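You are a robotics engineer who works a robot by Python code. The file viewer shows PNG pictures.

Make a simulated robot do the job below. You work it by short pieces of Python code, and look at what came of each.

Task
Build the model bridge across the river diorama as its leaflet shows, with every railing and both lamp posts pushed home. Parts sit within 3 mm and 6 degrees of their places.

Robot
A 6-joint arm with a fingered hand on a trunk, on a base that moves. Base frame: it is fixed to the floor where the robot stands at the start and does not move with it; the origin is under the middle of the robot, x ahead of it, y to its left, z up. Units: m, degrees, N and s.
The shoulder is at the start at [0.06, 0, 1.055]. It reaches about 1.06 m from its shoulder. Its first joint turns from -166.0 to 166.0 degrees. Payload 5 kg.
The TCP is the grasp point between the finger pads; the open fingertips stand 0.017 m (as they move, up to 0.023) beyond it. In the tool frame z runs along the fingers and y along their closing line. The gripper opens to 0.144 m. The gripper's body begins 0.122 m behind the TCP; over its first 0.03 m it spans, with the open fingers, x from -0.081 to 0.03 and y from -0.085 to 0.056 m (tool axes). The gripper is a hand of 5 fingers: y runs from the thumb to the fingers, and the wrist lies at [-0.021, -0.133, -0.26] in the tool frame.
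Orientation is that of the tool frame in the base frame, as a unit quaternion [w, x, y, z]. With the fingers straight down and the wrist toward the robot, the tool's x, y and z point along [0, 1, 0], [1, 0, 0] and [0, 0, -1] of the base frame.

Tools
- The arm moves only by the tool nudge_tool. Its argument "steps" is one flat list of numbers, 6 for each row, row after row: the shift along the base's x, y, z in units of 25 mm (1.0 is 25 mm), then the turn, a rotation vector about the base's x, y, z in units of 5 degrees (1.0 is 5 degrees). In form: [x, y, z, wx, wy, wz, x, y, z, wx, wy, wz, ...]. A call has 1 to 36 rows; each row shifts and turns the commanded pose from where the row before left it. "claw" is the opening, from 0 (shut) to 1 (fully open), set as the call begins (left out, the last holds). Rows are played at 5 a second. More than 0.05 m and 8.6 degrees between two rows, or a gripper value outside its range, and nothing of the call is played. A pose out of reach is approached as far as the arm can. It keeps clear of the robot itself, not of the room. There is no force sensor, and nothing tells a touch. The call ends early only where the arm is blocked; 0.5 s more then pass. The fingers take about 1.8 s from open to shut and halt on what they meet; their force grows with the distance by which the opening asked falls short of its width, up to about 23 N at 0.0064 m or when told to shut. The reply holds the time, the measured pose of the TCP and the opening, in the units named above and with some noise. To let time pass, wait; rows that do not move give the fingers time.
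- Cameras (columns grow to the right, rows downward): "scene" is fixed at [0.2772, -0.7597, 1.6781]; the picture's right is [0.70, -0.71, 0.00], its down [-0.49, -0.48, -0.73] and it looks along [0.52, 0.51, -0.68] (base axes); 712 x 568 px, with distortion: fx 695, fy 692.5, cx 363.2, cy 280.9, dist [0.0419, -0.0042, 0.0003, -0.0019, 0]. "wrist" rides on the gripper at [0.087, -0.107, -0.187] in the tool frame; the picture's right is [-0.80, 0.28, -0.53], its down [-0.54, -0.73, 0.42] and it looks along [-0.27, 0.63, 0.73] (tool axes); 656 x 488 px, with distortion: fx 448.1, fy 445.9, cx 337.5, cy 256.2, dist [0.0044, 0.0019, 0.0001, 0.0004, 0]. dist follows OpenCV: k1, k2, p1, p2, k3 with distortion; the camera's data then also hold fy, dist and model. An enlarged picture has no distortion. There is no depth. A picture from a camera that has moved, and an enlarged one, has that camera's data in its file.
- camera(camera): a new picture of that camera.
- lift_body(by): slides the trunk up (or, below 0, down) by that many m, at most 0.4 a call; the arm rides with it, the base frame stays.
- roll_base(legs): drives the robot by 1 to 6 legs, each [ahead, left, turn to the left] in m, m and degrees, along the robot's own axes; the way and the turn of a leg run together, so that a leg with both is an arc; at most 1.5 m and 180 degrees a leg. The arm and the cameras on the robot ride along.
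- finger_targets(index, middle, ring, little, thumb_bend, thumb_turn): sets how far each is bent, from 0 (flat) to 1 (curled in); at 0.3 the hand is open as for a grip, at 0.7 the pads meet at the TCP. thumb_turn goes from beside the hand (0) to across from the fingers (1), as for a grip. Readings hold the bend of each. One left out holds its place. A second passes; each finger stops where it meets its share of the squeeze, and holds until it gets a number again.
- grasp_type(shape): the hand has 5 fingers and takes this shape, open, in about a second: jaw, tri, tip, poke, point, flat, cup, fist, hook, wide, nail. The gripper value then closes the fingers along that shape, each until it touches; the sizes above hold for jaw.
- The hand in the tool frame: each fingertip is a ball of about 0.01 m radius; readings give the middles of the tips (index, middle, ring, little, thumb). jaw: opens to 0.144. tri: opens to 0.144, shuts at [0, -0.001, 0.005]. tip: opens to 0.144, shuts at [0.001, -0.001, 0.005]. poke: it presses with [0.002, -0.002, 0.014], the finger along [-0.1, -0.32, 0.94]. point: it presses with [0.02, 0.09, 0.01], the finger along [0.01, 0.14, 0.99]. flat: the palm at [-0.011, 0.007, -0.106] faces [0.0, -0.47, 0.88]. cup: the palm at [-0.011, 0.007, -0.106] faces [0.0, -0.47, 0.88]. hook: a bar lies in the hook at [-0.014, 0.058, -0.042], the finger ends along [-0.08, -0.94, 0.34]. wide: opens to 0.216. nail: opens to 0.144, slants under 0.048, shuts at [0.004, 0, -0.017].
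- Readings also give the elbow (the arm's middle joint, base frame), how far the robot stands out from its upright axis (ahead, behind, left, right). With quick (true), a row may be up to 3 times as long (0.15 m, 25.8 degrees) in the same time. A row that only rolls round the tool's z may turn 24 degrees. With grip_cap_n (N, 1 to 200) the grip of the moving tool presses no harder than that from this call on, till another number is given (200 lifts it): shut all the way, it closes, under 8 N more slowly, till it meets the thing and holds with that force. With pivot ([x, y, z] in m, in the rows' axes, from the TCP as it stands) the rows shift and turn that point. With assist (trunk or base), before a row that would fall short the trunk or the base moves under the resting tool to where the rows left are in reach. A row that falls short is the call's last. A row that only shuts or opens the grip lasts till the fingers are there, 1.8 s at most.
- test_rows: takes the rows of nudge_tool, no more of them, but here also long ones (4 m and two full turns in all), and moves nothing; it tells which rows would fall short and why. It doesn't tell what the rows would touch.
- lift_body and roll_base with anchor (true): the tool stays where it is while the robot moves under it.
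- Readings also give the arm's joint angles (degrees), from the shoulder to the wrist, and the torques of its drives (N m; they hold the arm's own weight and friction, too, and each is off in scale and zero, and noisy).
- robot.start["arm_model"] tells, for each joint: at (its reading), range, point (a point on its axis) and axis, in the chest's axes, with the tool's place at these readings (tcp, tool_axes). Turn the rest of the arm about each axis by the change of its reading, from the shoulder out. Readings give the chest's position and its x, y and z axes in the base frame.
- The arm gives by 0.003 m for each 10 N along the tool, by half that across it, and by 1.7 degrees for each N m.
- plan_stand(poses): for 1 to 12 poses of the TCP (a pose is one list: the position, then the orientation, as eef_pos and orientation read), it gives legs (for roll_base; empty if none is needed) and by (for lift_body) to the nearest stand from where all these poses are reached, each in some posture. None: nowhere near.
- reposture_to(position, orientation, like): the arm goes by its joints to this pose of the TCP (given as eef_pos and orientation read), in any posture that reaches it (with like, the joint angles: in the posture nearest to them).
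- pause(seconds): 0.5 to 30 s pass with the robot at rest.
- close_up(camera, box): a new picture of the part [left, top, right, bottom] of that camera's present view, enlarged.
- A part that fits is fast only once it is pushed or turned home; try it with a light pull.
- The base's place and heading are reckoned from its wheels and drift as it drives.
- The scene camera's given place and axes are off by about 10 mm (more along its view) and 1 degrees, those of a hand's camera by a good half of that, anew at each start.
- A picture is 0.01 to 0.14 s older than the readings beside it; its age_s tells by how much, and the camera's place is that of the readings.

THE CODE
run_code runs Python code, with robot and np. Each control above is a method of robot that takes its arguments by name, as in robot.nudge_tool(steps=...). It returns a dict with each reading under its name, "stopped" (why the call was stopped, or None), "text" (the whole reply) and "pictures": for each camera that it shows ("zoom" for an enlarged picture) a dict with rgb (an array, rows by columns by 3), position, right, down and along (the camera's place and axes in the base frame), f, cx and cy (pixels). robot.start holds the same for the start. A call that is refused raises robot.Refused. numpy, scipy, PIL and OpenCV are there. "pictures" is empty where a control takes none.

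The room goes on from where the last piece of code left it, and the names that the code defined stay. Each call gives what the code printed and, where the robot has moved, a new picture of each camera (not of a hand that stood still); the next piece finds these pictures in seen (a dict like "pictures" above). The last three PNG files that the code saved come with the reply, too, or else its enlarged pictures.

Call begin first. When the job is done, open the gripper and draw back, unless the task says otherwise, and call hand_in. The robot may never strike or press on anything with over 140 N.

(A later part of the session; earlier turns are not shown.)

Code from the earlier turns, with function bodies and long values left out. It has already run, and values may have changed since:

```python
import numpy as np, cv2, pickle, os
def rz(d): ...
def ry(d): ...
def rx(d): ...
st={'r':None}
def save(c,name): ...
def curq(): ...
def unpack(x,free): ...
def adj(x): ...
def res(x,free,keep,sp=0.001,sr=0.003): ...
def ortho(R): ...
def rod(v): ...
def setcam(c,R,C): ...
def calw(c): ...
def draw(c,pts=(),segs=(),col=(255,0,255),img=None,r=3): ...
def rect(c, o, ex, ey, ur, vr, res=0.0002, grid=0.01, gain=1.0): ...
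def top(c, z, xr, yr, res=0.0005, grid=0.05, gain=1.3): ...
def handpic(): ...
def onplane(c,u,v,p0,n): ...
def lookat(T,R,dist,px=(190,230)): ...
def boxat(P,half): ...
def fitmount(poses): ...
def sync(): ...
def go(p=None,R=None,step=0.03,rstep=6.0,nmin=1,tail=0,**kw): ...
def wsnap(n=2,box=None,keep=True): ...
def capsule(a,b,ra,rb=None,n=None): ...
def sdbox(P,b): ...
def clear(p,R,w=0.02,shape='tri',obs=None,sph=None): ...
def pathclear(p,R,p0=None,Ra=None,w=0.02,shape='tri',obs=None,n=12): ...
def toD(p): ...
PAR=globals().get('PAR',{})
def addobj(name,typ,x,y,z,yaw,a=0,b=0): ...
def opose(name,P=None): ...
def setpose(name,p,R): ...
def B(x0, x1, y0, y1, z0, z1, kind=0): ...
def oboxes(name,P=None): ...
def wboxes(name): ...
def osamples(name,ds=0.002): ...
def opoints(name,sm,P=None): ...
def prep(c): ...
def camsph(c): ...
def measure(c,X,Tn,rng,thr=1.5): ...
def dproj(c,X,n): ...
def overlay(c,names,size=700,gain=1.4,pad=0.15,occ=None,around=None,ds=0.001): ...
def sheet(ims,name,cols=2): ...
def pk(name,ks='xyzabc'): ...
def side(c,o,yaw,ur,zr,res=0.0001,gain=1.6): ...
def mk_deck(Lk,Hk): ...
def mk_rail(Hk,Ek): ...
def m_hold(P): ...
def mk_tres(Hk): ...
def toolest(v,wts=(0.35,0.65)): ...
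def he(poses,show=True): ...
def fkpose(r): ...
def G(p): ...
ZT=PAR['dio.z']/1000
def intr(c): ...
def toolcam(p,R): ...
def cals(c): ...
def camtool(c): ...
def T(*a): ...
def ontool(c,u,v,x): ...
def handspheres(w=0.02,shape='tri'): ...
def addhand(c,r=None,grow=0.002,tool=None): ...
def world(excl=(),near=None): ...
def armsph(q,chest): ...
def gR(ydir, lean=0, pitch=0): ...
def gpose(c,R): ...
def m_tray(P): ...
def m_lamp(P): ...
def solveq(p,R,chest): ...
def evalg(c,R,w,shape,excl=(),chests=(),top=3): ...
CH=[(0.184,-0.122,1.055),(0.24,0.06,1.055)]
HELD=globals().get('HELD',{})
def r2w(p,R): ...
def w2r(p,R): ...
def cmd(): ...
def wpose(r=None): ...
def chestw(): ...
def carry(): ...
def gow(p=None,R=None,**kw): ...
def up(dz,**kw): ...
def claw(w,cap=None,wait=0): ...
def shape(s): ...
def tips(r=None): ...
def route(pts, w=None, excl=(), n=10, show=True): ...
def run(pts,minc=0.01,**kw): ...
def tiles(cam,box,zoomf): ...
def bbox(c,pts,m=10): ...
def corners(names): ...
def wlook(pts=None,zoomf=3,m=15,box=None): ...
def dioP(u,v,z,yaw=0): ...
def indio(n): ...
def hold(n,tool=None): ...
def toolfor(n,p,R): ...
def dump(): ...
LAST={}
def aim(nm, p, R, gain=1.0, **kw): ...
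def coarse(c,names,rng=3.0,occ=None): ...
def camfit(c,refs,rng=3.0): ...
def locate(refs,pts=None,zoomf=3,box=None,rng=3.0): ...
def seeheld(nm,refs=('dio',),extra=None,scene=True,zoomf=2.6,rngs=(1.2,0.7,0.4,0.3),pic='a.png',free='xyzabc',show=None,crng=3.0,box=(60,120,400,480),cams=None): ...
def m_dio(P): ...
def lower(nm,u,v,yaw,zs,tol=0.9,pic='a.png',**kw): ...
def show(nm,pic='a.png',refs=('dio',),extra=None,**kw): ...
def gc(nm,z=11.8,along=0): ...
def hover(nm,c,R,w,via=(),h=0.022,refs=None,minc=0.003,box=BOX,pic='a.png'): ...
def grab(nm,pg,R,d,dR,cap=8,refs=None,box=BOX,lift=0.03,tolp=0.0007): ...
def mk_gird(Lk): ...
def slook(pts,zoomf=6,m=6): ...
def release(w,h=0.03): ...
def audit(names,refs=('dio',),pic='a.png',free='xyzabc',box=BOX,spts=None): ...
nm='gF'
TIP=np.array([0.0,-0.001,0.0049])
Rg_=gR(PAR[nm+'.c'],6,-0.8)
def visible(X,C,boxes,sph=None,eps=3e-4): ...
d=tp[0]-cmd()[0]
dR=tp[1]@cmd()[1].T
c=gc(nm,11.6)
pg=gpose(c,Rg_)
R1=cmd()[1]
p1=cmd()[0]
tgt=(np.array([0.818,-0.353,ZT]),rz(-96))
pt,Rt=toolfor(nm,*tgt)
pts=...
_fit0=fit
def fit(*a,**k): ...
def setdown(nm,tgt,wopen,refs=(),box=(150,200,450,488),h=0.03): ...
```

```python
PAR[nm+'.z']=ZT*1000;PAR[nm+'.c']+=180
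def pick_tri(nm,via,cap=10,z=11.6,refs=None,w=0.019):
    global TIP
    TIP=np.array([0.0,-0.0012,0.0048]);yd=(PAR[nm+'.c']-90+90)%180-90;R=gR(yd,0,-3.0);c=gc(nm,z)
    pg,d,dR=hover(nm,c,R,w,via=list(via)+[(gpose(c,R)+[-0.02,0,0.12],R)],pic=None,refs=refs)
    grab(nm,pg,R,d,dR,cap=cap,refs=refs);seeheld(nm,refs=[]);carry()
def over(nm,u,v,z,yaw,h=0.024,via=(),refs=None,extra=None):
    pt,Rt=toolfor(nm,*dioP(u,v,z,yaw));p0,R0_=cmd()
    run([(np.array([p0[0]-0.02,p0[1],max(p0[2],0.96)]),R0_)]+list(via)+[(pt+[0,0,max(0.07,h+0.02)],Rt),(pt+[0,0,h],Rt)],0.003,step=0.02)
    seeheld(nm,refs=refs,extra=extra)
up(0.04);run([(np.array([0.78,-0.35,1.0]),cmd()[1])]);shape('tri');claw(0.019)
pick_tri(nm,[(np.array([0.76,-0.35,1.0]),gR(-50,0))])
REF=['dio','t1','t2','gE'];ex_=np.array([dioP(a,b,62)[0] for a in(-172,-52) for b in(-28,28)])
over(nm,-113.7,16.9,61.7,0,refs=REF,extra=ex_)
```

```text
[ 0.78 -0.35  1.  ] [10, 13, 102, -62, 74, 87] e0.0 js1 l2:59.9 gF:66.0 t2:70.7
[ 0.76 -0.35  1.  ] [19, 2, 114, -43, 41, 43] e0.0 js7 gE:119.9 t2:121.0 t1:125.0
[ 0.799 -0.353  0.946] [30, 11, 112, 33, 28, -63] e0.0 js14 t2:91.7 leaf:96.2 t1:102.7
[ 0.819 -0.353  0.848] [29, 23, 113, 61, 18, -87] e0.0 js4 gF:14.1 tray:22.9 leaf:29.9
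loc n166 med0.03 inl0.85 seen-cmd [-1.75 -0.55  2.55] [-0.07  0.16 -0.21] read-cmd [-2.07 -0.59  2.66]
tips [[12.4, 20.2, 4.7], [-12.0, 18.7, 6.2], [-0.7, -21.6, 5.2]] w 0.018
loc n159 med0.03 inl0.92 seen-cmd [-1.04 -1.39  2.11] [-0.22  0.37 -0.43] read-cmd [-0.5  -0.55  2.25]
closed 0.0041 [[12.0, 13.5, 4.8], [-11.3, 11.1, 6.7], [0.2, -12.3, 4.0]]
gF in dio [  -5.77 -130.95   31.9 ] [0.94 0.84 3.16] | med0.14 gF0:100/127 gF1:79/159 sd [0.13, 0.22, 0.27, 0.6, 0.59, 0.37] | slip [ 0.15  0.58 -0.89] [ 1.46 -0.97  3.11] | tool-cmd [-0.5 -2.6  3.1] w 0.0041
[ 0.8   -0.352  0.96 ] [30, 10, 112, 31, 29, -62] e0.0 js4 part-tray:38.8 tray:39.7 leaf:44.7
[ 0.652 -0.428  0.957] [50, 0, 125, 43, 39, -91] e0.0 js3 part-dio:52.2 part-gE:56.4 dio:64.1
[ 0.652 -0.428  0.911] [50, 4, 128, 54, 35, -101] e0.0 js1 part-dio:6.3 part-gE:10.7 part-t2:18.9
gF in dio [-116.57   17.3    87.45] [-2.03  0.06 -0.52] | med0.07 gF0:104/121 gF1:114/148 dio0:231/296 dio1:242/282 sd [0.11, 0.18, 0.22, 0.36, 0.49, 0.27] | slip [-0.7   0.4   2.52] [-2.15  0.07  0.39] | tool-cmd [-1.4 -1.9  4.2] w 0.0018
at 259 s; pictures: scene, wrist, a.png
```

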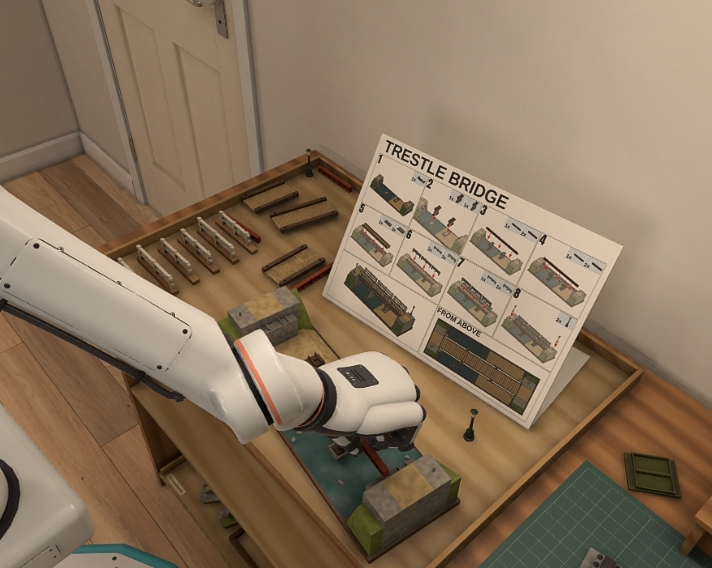

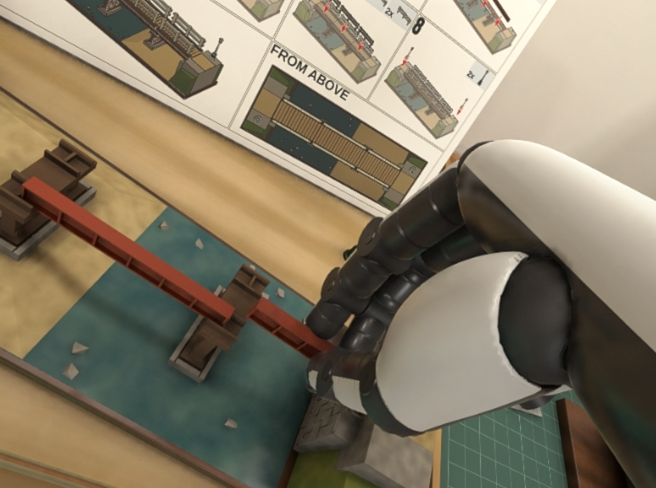

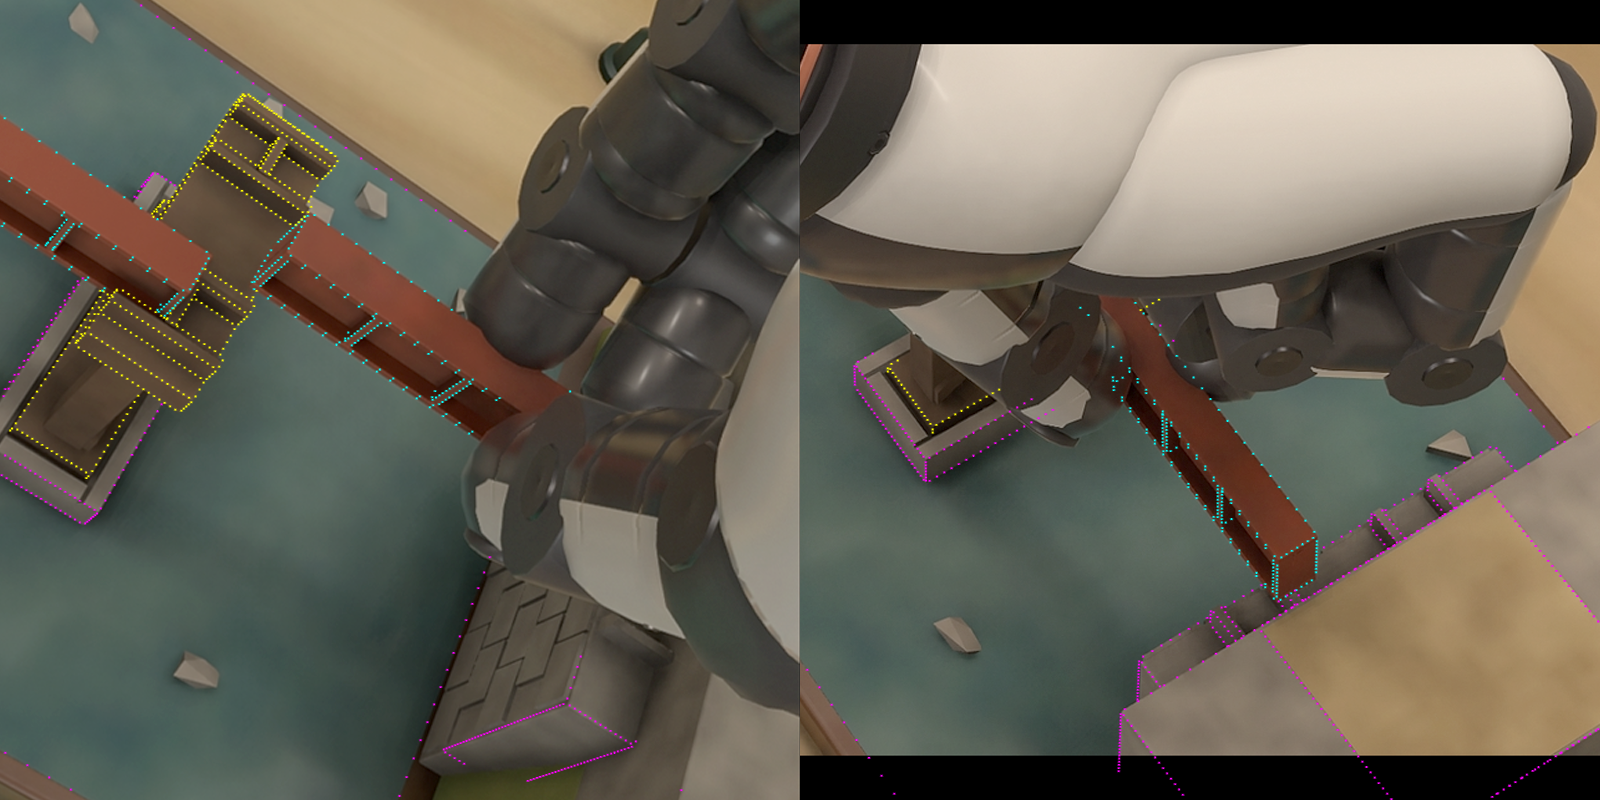

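```python
def tipsin(nm):
    pr,Rr=HELD[nm];return ((np.array(st['r']['fingertips'])[[0,1,4]]-pr)@Rr*1000).round(1).tolist()
print(tipsin(nm),tips())
```

```text
[[13.5, -11.9, 13.1], [-10.2, -12.1, 11.7], [-0.7, 12.2, 12.6]] [[12.3, 12.4, 5.6], [-11.3, 11.1, 6.7], [-0.3, -12.5, 4.9]]
at 259 s; pictures: none, as the robot has not moved
```

```python
ok=lower(nm,-113.6,16.9,0,[82,72,67.6,64.3,61.8],refs=REF,extra=ex_);print(tipsin(nm))
if ok: release(0.018,0.04);audit([nm,'t2','gE'],spts=np.vstack([corners([nm]),ex_]));dump()
```

```text
gF in dio [-113.4    16.2    81.11] [-0.07 -0.26  0.12] | med0.06 gF0:104/122 gF1:126/159 dio0:237/292 dio1:245/287 sd [0.1, 0.16, 0.21, 0.36, 0.41, 0.24] | slip [ 0.09 -0.02  0.03] [ 0.04  0.32 -0.13] | tool-cmd [-0.7 -1.9  3.4] w 0.0018
gF in dio [-113.79   17.52   72.29] [-0.08 -0.22  0.09] | med0.06 gF0:104/122 gF1:110/130 dio0:227/272 dio1:230/266 sd [0.1, 0.17, 0.21, 0.36, 0.43, 0.24] | slip [ 0.01 -0.05 -0.09] [-0.02 -0.08  0.04] | tool-cmd [-1.4 -2.1  3.6] w 0.0018
gF in dio [-113.32   16.94   68.03] [0.2  0.17 0.08] | med0.06 gF0:104/122 gF1:114/146 dio0:221/265 dio1:225/262 sd [0.11, 0.17, 0.22, 0.37, 0.45, 0.25] | slip [-0.04  0.09  0.19] [-0.02  0.08 -0.03] | tool-cmd [-1.4 -1.7  4.2] w 0.0018
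gF in dio [-113.22   16.76   64.02] [-0.03 -0.02 -0.33] | med0.07 gF0:103/114 gF1:99/126 dio0:203/258 dio1:220/248 sd [0.11, 0.18, 0.23, 0.41, 0.47, 0.27] | slip [-0.08  0.09  0.03] [ 0.03 -0.24 -0.14] | tool-cmd [-1.3 -1.3  3.9] w 0.0018
gF in dio [-113.3    16.77   62.24] [-0.42  0.02 -0.06] | med0.07 gF0:95/108 gF1:101/117 dio0:218/258 dio1:215/245 sd [0.11, 0.21, 0.24, 0.4, 0.55, 0.31] | slip [ 0.01 -0.17 -0.43] [-0.38 -0.16  0.29] | tool-cmd [-0.9 -1.1  4. ] w 0.0017
[[13.5, -12.0, 12.8], [-10.1, -12.3, 11.3], [-0.6, 12.0, 12.4]]
open 0.0187 [[12.5, 18.6, 6.3], [-12.1, 20.0, 5.7], [0.6, -20.1, 4.4]]
  gF [-113.17   16.7    62.2 ] [-0.37  0.04 -0.01] 0:116/150 1:140/172
  t2 [-61.98  -0.45  10.76] [  0.14   0.06 179.94] 0:213/272 1:46/59
  gE [-0.17 16.65 62.23] [-0.19 -0.24  0.37] 0:204/232
at 270 s; pictures: scene, wrist, a.png
```

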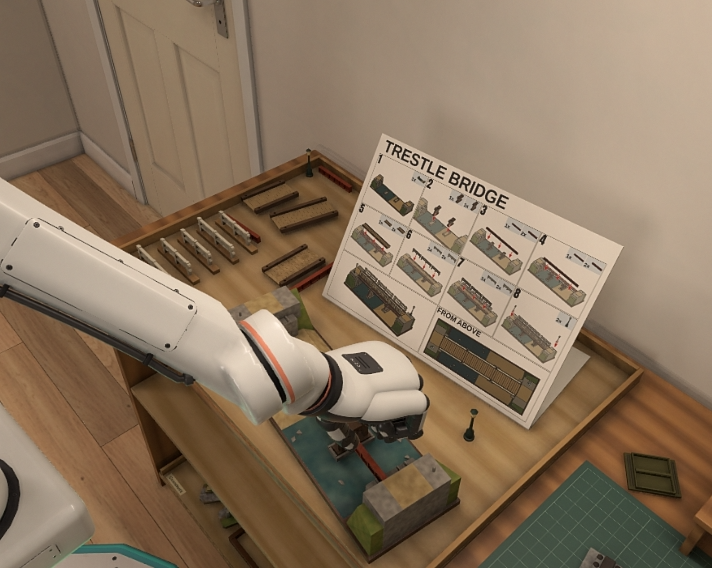

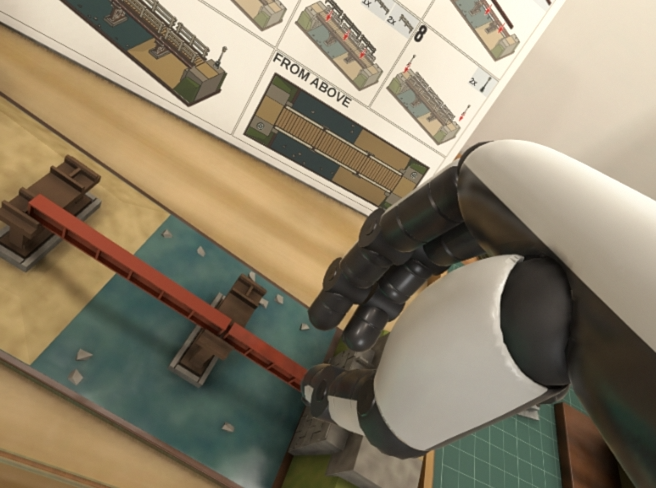

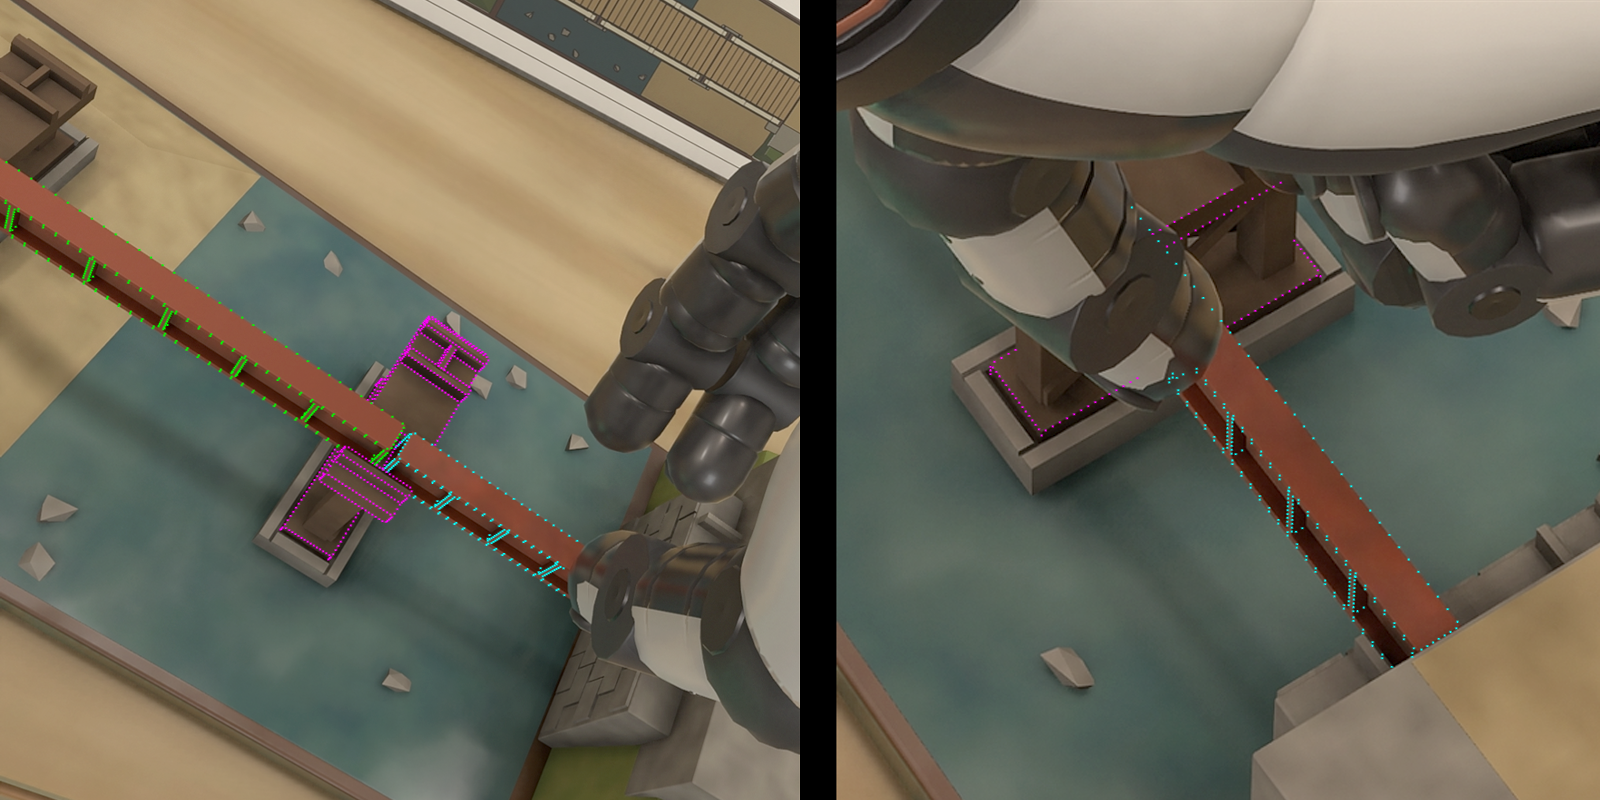

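```python
up(0.06);shape('tip');claw(0.04,wait=1);print(tips())
nm='gB';TIP=np.array([0.0,-0.001,0.005]);yd=PAR[nm+'.c']-90;ev=np.array([np.cos(np.radians(yd)),np.sin(np.radians(yd)),0])
for lean in(-12,-18):
  for off in (0.013,0.015): print(lean,off,evalg(gc(nm,11.3)-ev*off,gR(yd,lean,-3),0.04,'tip',[],CH[:1],4))
print(evalg(gc(nm,11.3)-ev*0.015,gR(yd,-15,-3),0.008,'tip',[nm],CH[:1],4))
```

```text
[[-1.3, 28.8, 5.7], [-11.6, -4.6, -66.5], [-0.3, -31.0, 3.8]]
-12 0.013 tray:0.3 gB:4.5 wall:38.5 dB:44.3 | [-9, 56, 59, -45, 36, 25] e0 arm46
-12 0.015 tray:0.3 gB:2.5 wall:40.5 dB:44.4 | [-9, 56, 60, -46, 36, 26] e0 arm47
-18 0.013 tray:0.3 gB:4.5 wall:38.6 dB:41.9 | [-11, 58, 57, -54, 42, 27] e0 arm67
-18 0.015 tray:0.3 gB:2.5 wall:40.6 dB:42.0 | [-12, 57, 58, -54, 41, 28] e0 arm68
tray:1.1 dB:43.6 wall:51.5 leaf:55.9 | [-10, 57, 59, -50, 39, 27] e0 arm57
at 274 s; pictures: scene, wrist
```

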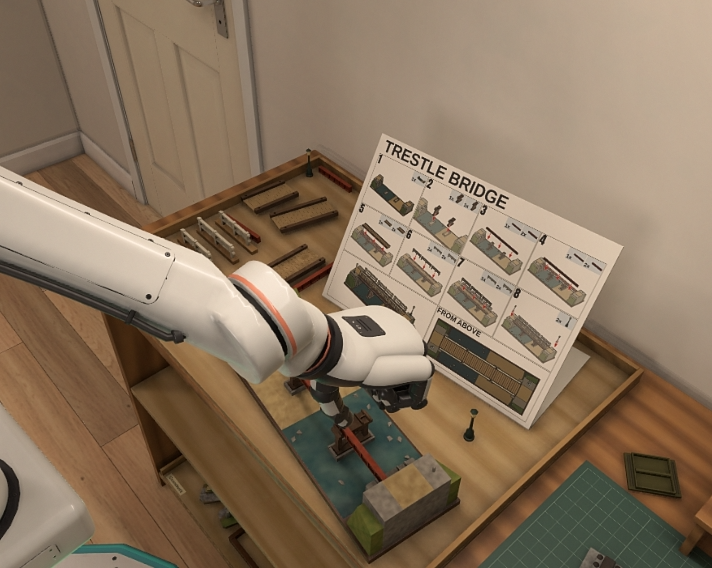

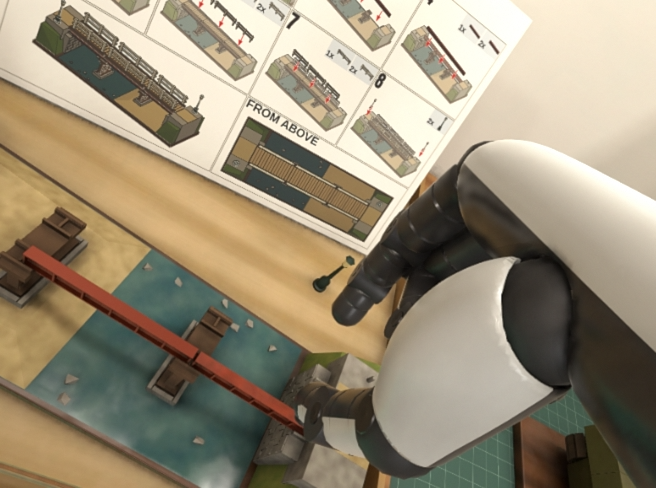

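```python
Rg_=gR(yd,-15,-2.2);c=gc(nm,11.6)-ev*0.012
pg,d,dR=hover(nm,c,Rg_,0.04,via=[(np.array([0.76,-0.25,1.02]),gR(-20,0)),(np.array([0.86,-0.02,1.02]),Rg_),(gpose(c,Rg_)+[-0.03,0.02,0.08],Rg_)],refs=[nm,'tray','gA','dB'],h=0.024)
sph=handspheres(0.037,'tip');P_=pg+sph[:,:3]@Rg_.T;print('rim',min((sdbox(P_,b)-sph[:,3]).min() for b in wboxes('tray')[:3]))
```

```text
[ 0.76 -0.25  1.02] [15, -5, 119, -15, 34, 1] e0.0 js9 gF:90.1 gE:93.5 t2:100.1
[ 0.86 -0.02  1.02] [-19, 11, 101, -53, 48, 30] e0.0 js6 leaf:97.2 dio:115.2 tray:194.5
[ 1.052 -0.029  0.906] [-13, 47, 63, -48, 45, 22] e0.0 js5 leaf:36.3 wall:67.8 gB:69.1
[ 1.082 -0.049  0.85 ] [-11, 56, 56, -47, 43, 22] e0.0 js1 tray:11.5 gB:18.2 wall:36.2
loc n555 med0.04 inl0.98 seen-cmd [ 0.37 -1.2   2.18] [-0.26  0.06 -0.32] read-cmd [ 0.17 -0.98  3.24]
tips [[0.3, 30.2, 6.2], [-11.6, -4.6, -66.5], [-0.3, -31.0, 3.8]] w 0.0422
rim 0.001519314387937785
at 284 s; pictures: scene, wrist, a.png
```

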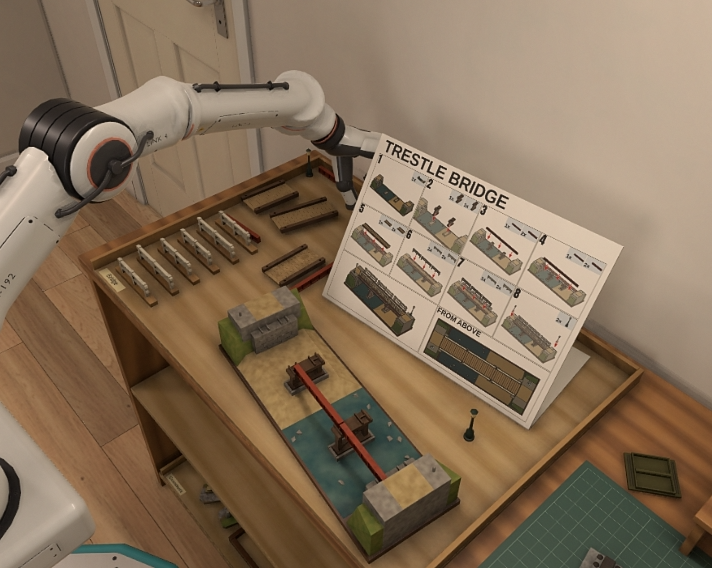

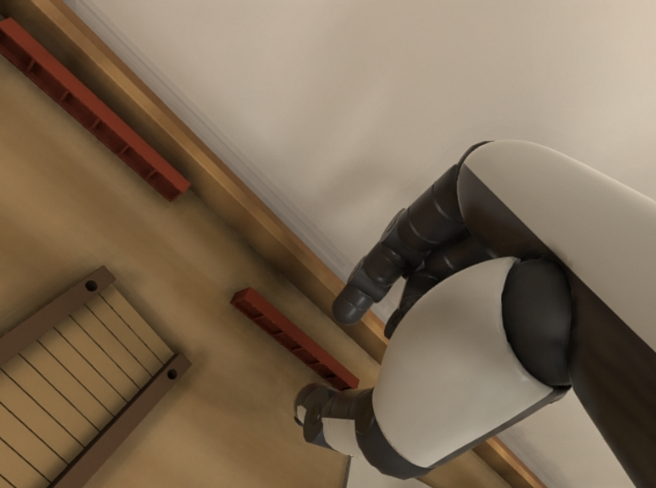

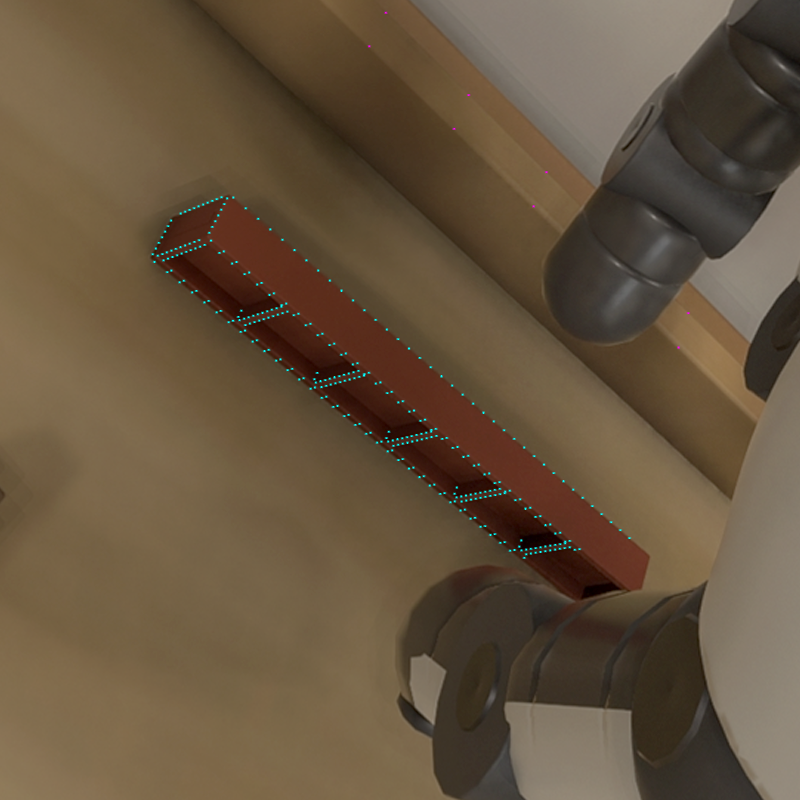

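```python
c=gc(nm,11.6)-ev*0.0143;pg=gpose(c,Rg_)
grab(nm,pg,Rg_,d,dR,cap=6,refs=[nm,'tray','gA','dB'],lift=0);HELD.clear()
tm=np.array(st['r']['fingertips'])[[0,4]].mean(0);p,R=opose(nm);setpose(nm,p+ev*((pg+Rg_@tm-p)@ev),R)
seeheld(nm,refs=['gA','dB','tray'],scene=False);hold(nm,LAST['tool']);print(tipsin(nm))
```

```text
loc n506 med0.04 inl0.98 seen-cmd [-0.12 -1.13  2.6 ] [-0.26 -0.08 -0.19] read-cmd [ 0.02 -1.96  2.56]
closed 0.0 [[2.1, 8.2, 5.3], [-11.5, -3.0, -83.9], [-0.9, -16.8, 3.7]]
gB in dio [ 345.63 -314.84    0.79] [ 0.98  1.54 10.76] | med0.06 gB0:88/126 gA0:104/108 sd [0.66, 1.03, 1.25, 0.81, 1.03, 0.63] | slip | tool-cmd [-0.2 -0.7  4.3] w 0.0
[[1.5, -13.4, 12.3], [9.7, 2.2, 101.5], [-0.1, 11.7, 13.2]]
at 290 s; pictures: scene, wrist, a.png
```

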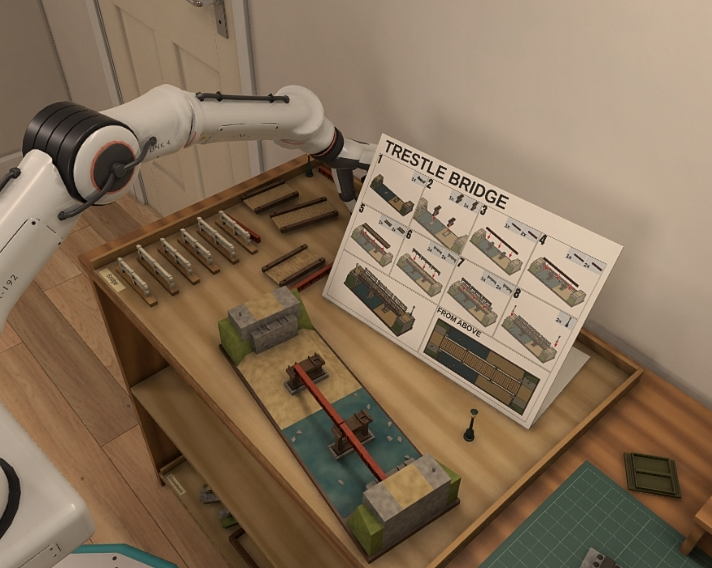

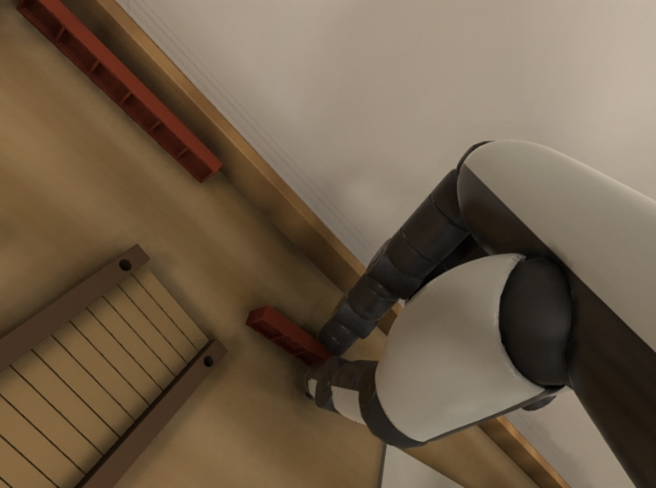

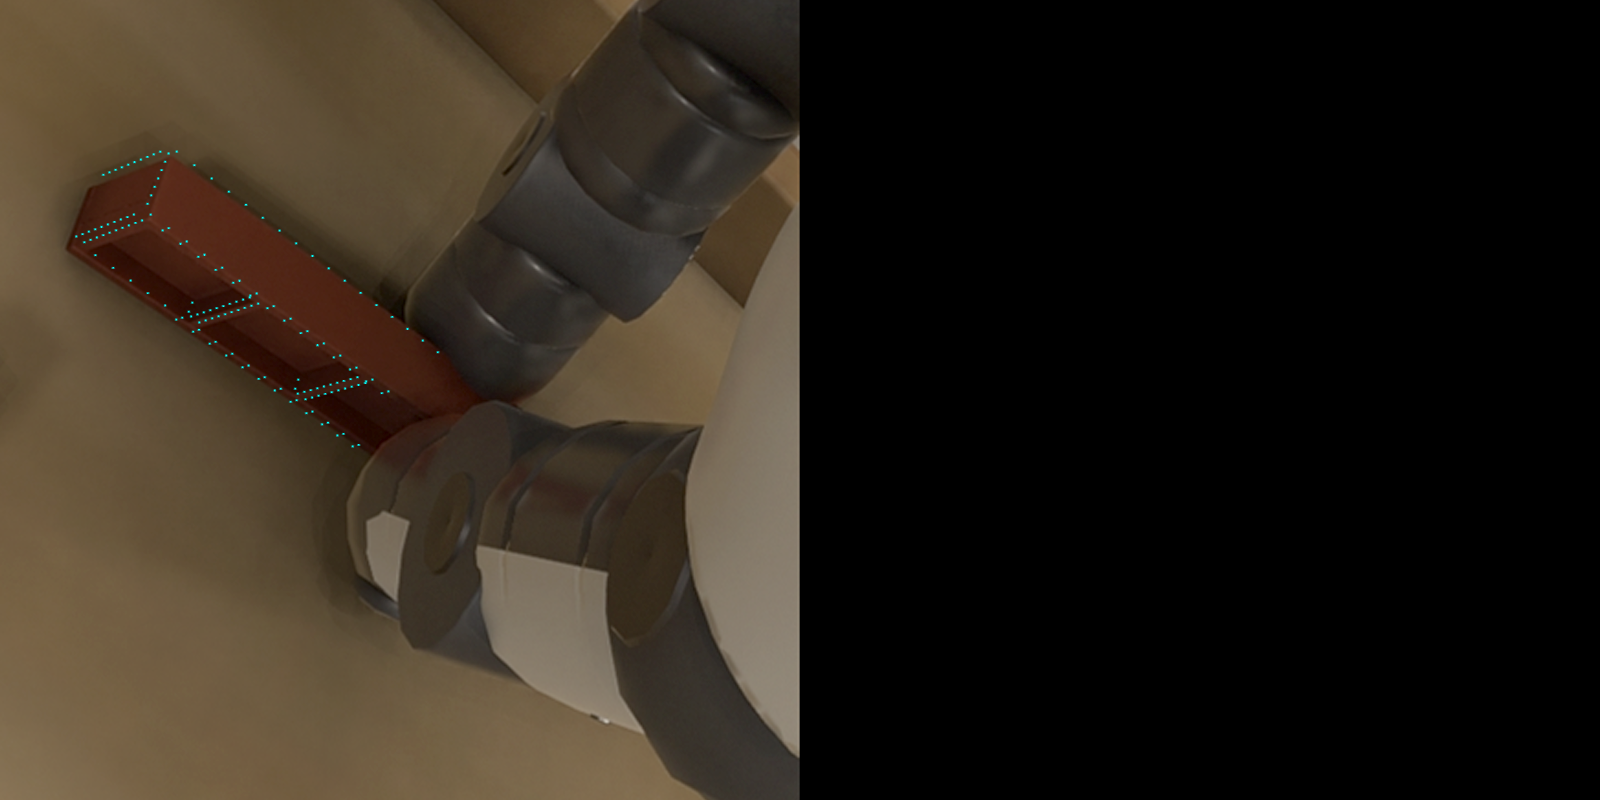

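```python
def refit(nm,cams,rots=((0,0,c) for c in (-9,-6,-3,0,3,6,9)),free='xyzabc',piv=(0,0,0.011),crng=3.0):
    p,R=opose(nm);pv=p+R@np.array(piv);best=None
    for a in rots:
        Rn=R@rz(a[2])@ry(a[1])@rx(a[0]);setpose(nm,pv-Rn@np.array(piv),Rn)
        d=coarse(cams[0],[nm],crng,occ=[nm]);pp,RR=opose(nm)
        if 'z' not in free: d=d-cams[0]['along']*d[2]/cams[0]['along'][2]
        setpose(nm,pp+d,RR)
        i_=fit([nm],cams,pk(nm,free),[],rngs=(1.0,0.6,0.4),verbose=False,occ=[nm,'dio'],prior={k:(1.5 if k[-1] in 'xyz' else 5) for k in pk(nm)})
        sc=sum(v[0] for v in i_['cams'].values())
        if best is None or sc>best[0]: best=(sc,opose(nm),i_)
    setpose(nm,*best[1]);print('refit',best[2]['cams'],[round(PAR[k],1) for k in pk(nm)])
YAWS=[(0,0,c) for c in (-9,-6,-3,0,3,6,9)]
W,d=locate(['gA','dB','tray'],box=(0,0,400,480),zoomf=2.6)
PAR[nm+'.z']=ZT*1000;PAR[nm+'.a']=PAR[nm+'.b']=0
refit(nm,[W],YAWS);hold(nm,camtool(W));print(tipsin(nm));save(overlay(W,[nm],700),'a.png')
```

```text
loc n466 med0.04 inl0.99 seen-cmd [-0.24 -0.75  4.28] [-0.32 -0.03 -0.1 ] read-cmd [-0.52 -1.01  5.24]
refit {(0, 'gB'): (119, 126)} [1074.9, -49.7, 810.9, 1.6, 0.1, 91.0]
[[0.6, -12.9, 12.2], [11.6, 3.1, 101.0], [0.1, 12.3, 12.9]]
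at 291 s; pictures: scene, wrist, a.png
```

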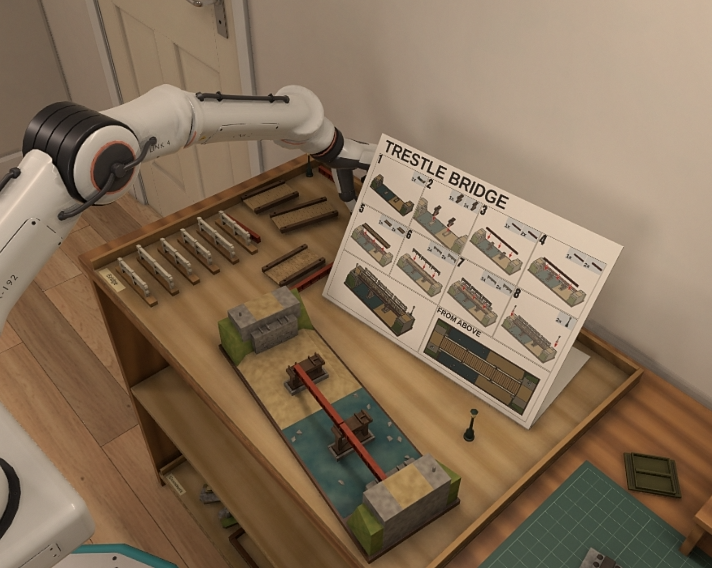

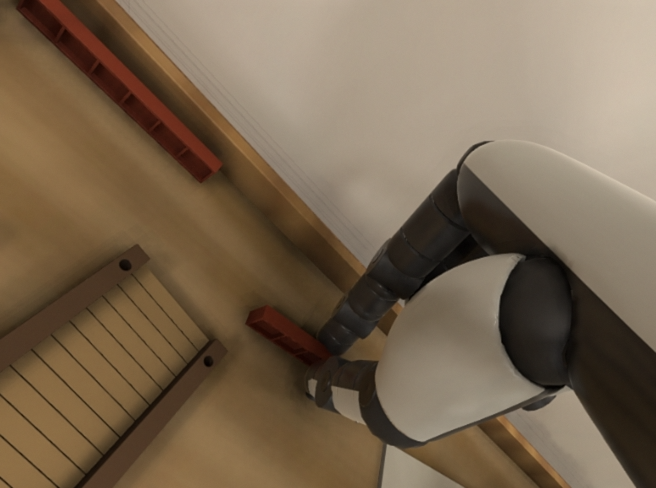

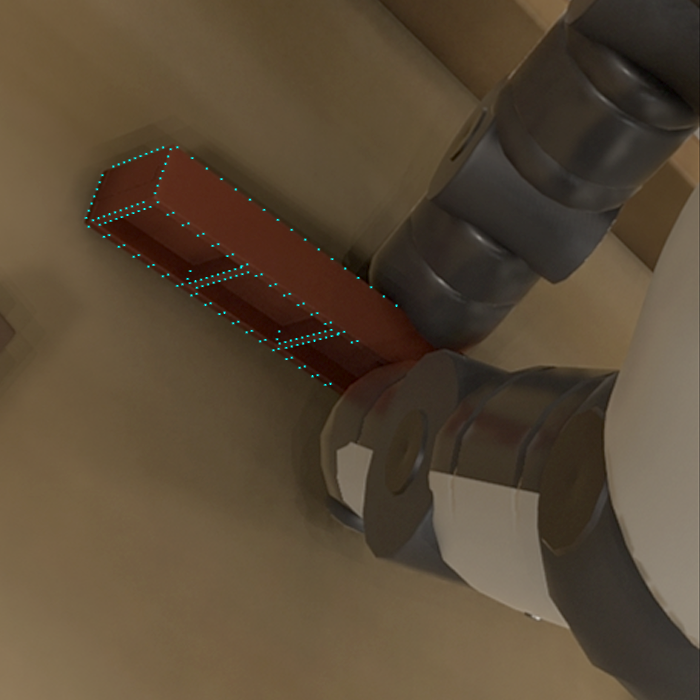

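```python
up(0.006,step=0.002);up(0.02,step=0.006)
W,d=locate(['gA','dB','tray'],box=(0,0,400,480),zoomf=2.6)
tp=camtool(W);pr,Rr=HELD[nm];setpose(nm,tp[0]+tp[1]@pr,tp[1]@Rr)
refit(nm,[W],[(0,b,c) for b in(-4,0,4) for c in(-3,0,3)]);hold(nm,camtool(W));print(tipsin(nm),st['r']['grip_width'],tips());save(overlay(W,[nm],700),'a.png')
```

```text
loc n479 med0.04 inl0.98 seen-cmd [-0.74 -1.59  2.83] [-0.29 -0.09 -0.09] read-cmd [-0.69 -1.6   3.1 ]
refit {(0, 'gB'): (102, 126)} [1072.3, -50.6, 833.9, -0.3, 1.1, 90.8]
[[1.2, -12.5, 12.0], [6.8, -0.7, 95.6], [0.6, 12.9, 13.2]] 0.0 [[2.8, 5.2, 6.4], [-12.9, -4.5, -76.2], [-0.1, -20.0, 5.1]]
at 293 s; pictures: scene, wrist, a.png
```

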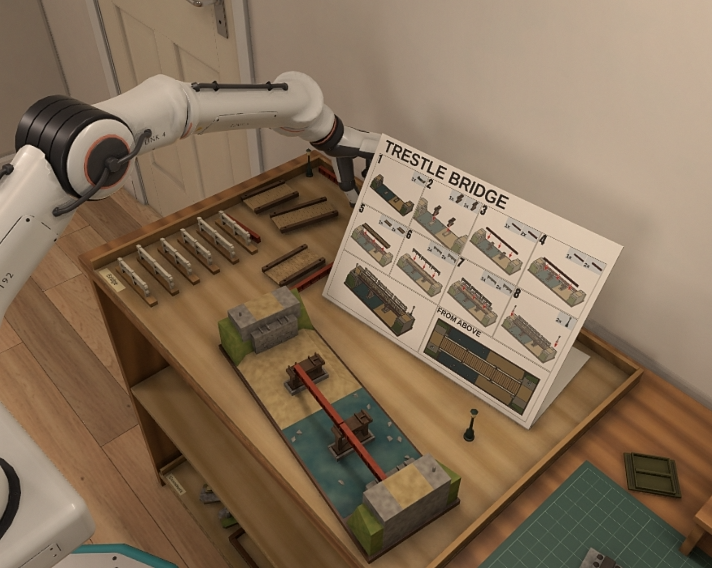

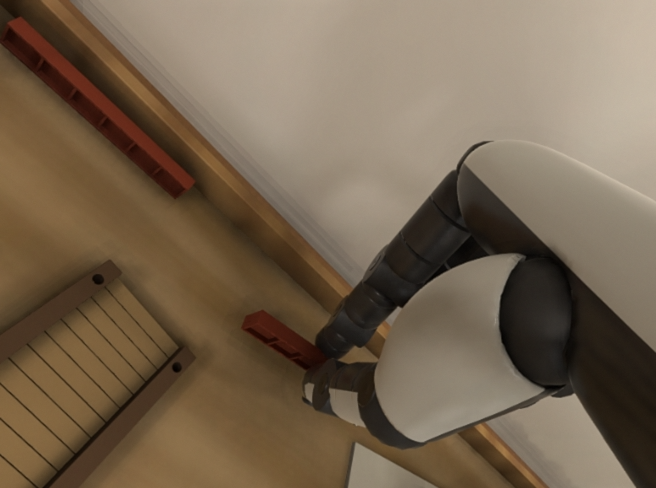

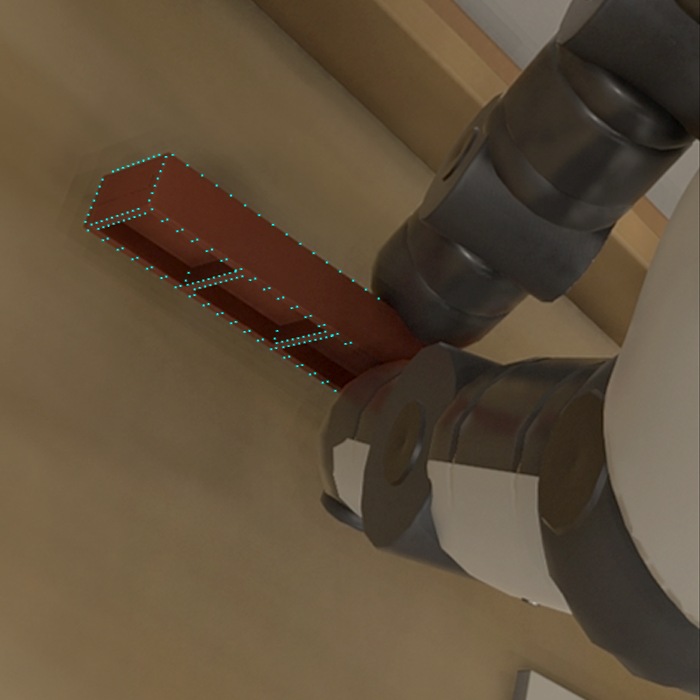

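```python
for i in range(3):
    r=robot.pause(seconds=0.7);st['r']=r;print(r['grip_width'],tips(),r['bend'])
```

```text
0.0 [[2.8, 5.2, 6.4], [-12.9, -4.5, -76.2], [-0.1, -20.0, 5.1]] [0.68, 0.97, 0.99, 1.0, 0.69, 1.0]
0.0 [[2.8, 5.2, 6.4], [-12.9, -4.5, -76.2], [-0.1, -20.0, 5.1]] [0.68, 0.97, 0.99, 1.0, 0.69, 1.0]
0.0 [[2.8, 5.2, 6.4], [-12.9, -4.5, -76.2], [-0.1, -20.0, 5.1]] [0.68, 0.97, 0.99, 1.0, 0.69, 1.0]
at 295 s; pictures: scene, wrist
```

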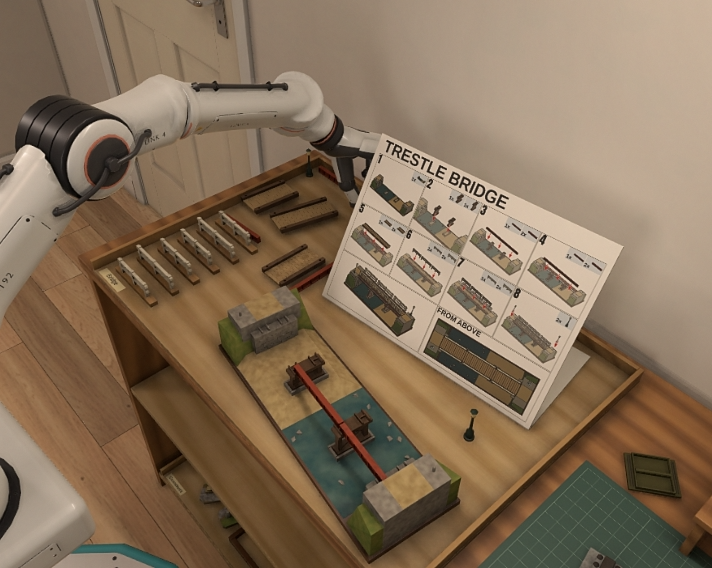

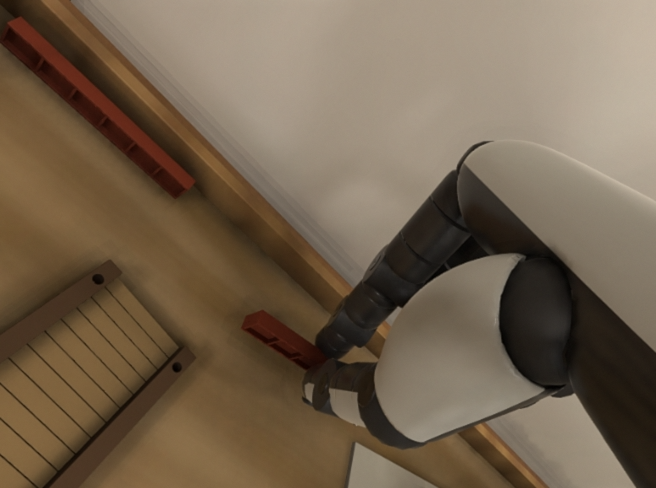

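```python
carry();R1=cmd()[1];p1=cmd()[0]
tgt=(np.array([0.745,-0.008,ZT]),rz(85));pt,Rt=toolfor(nm,*tgt)
print(evalg(tgt[0]+[0,0,0.0116],gR(-5,0,-3),0.019,'tri',[nm],CH[:1],4))
pts=[(p1+[-0.04,0.03,0.03],R1),(pt+[0.06,0,0.055],Rt),(pt+[0,0,0.04],Rt),(pt+[0,0,0.008],Rt)]
run(pts,0.004,step=0.015,rstep=4);print(st['r']['grip_width'],tips())
RR=['h%d'%i for i in range(1,7)]+['r%d'%i for i in range(1,7)]+['dC']
seeheld(nm,refs=RR,box=(0,100,400,480));print(opose(nm)[0]-tgt[0],tipsin(nm))
```

```text
tray:1.1 dio:32.4 h4:40.2 dC:42.6 | [-17, 11, 135, -108, 16, 117] e0 arm261
[ 1.04  -0.018  0.88 ] [-14, 47, 68, -50, 42, 28] e0.0 js1 part-dB:17.0 part-tray:23.4 tray:27.9
[ 0.812 -0.008  0.884] [-22, 16, 115, -71, 40, 65] e0.0 js6 part-r5:21.2 part-r6:26.1 part-dB:35.4
[ 0.752 -0.008  0.869] [-25, 11, 126, -77, 40, 74] e0.0 js1 part-r5:21.6 part-r4:25.6 part-r3:28.1
[ 0.752 -0.008  0.837] [-25, 15, 127, -83, 38, 83] e0.0 js1 part-tray:8.0 tray:11.7 part-h3:13.3
0.0 [[2.8, 5.2, 6.4], [-12.9, -4.5, -76.2], [-0.1, -20.0, 5.1]]
gB in dio [314.41  16.01   9.74] [0.21 0.57 7.54] | med0.04 gB0:110/125 gB1:89/121 sd [0.09, 0.31, 0.19, 0.42, 0.52, 0.29] | slip [-0.19  0.28  0.42] [-0.07 -0.17 -0.21] | tool-cmd [-0.6 -1.2  2.1] w 0.0
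[-0.0004 -0.0017  0.0097] [[1.4, -12.2, 12.4], [6.8, -0.4, 96.0], [0.9, 13.1, 13.6]]
at 303 s; pictures: scene, wrist, a.png
```

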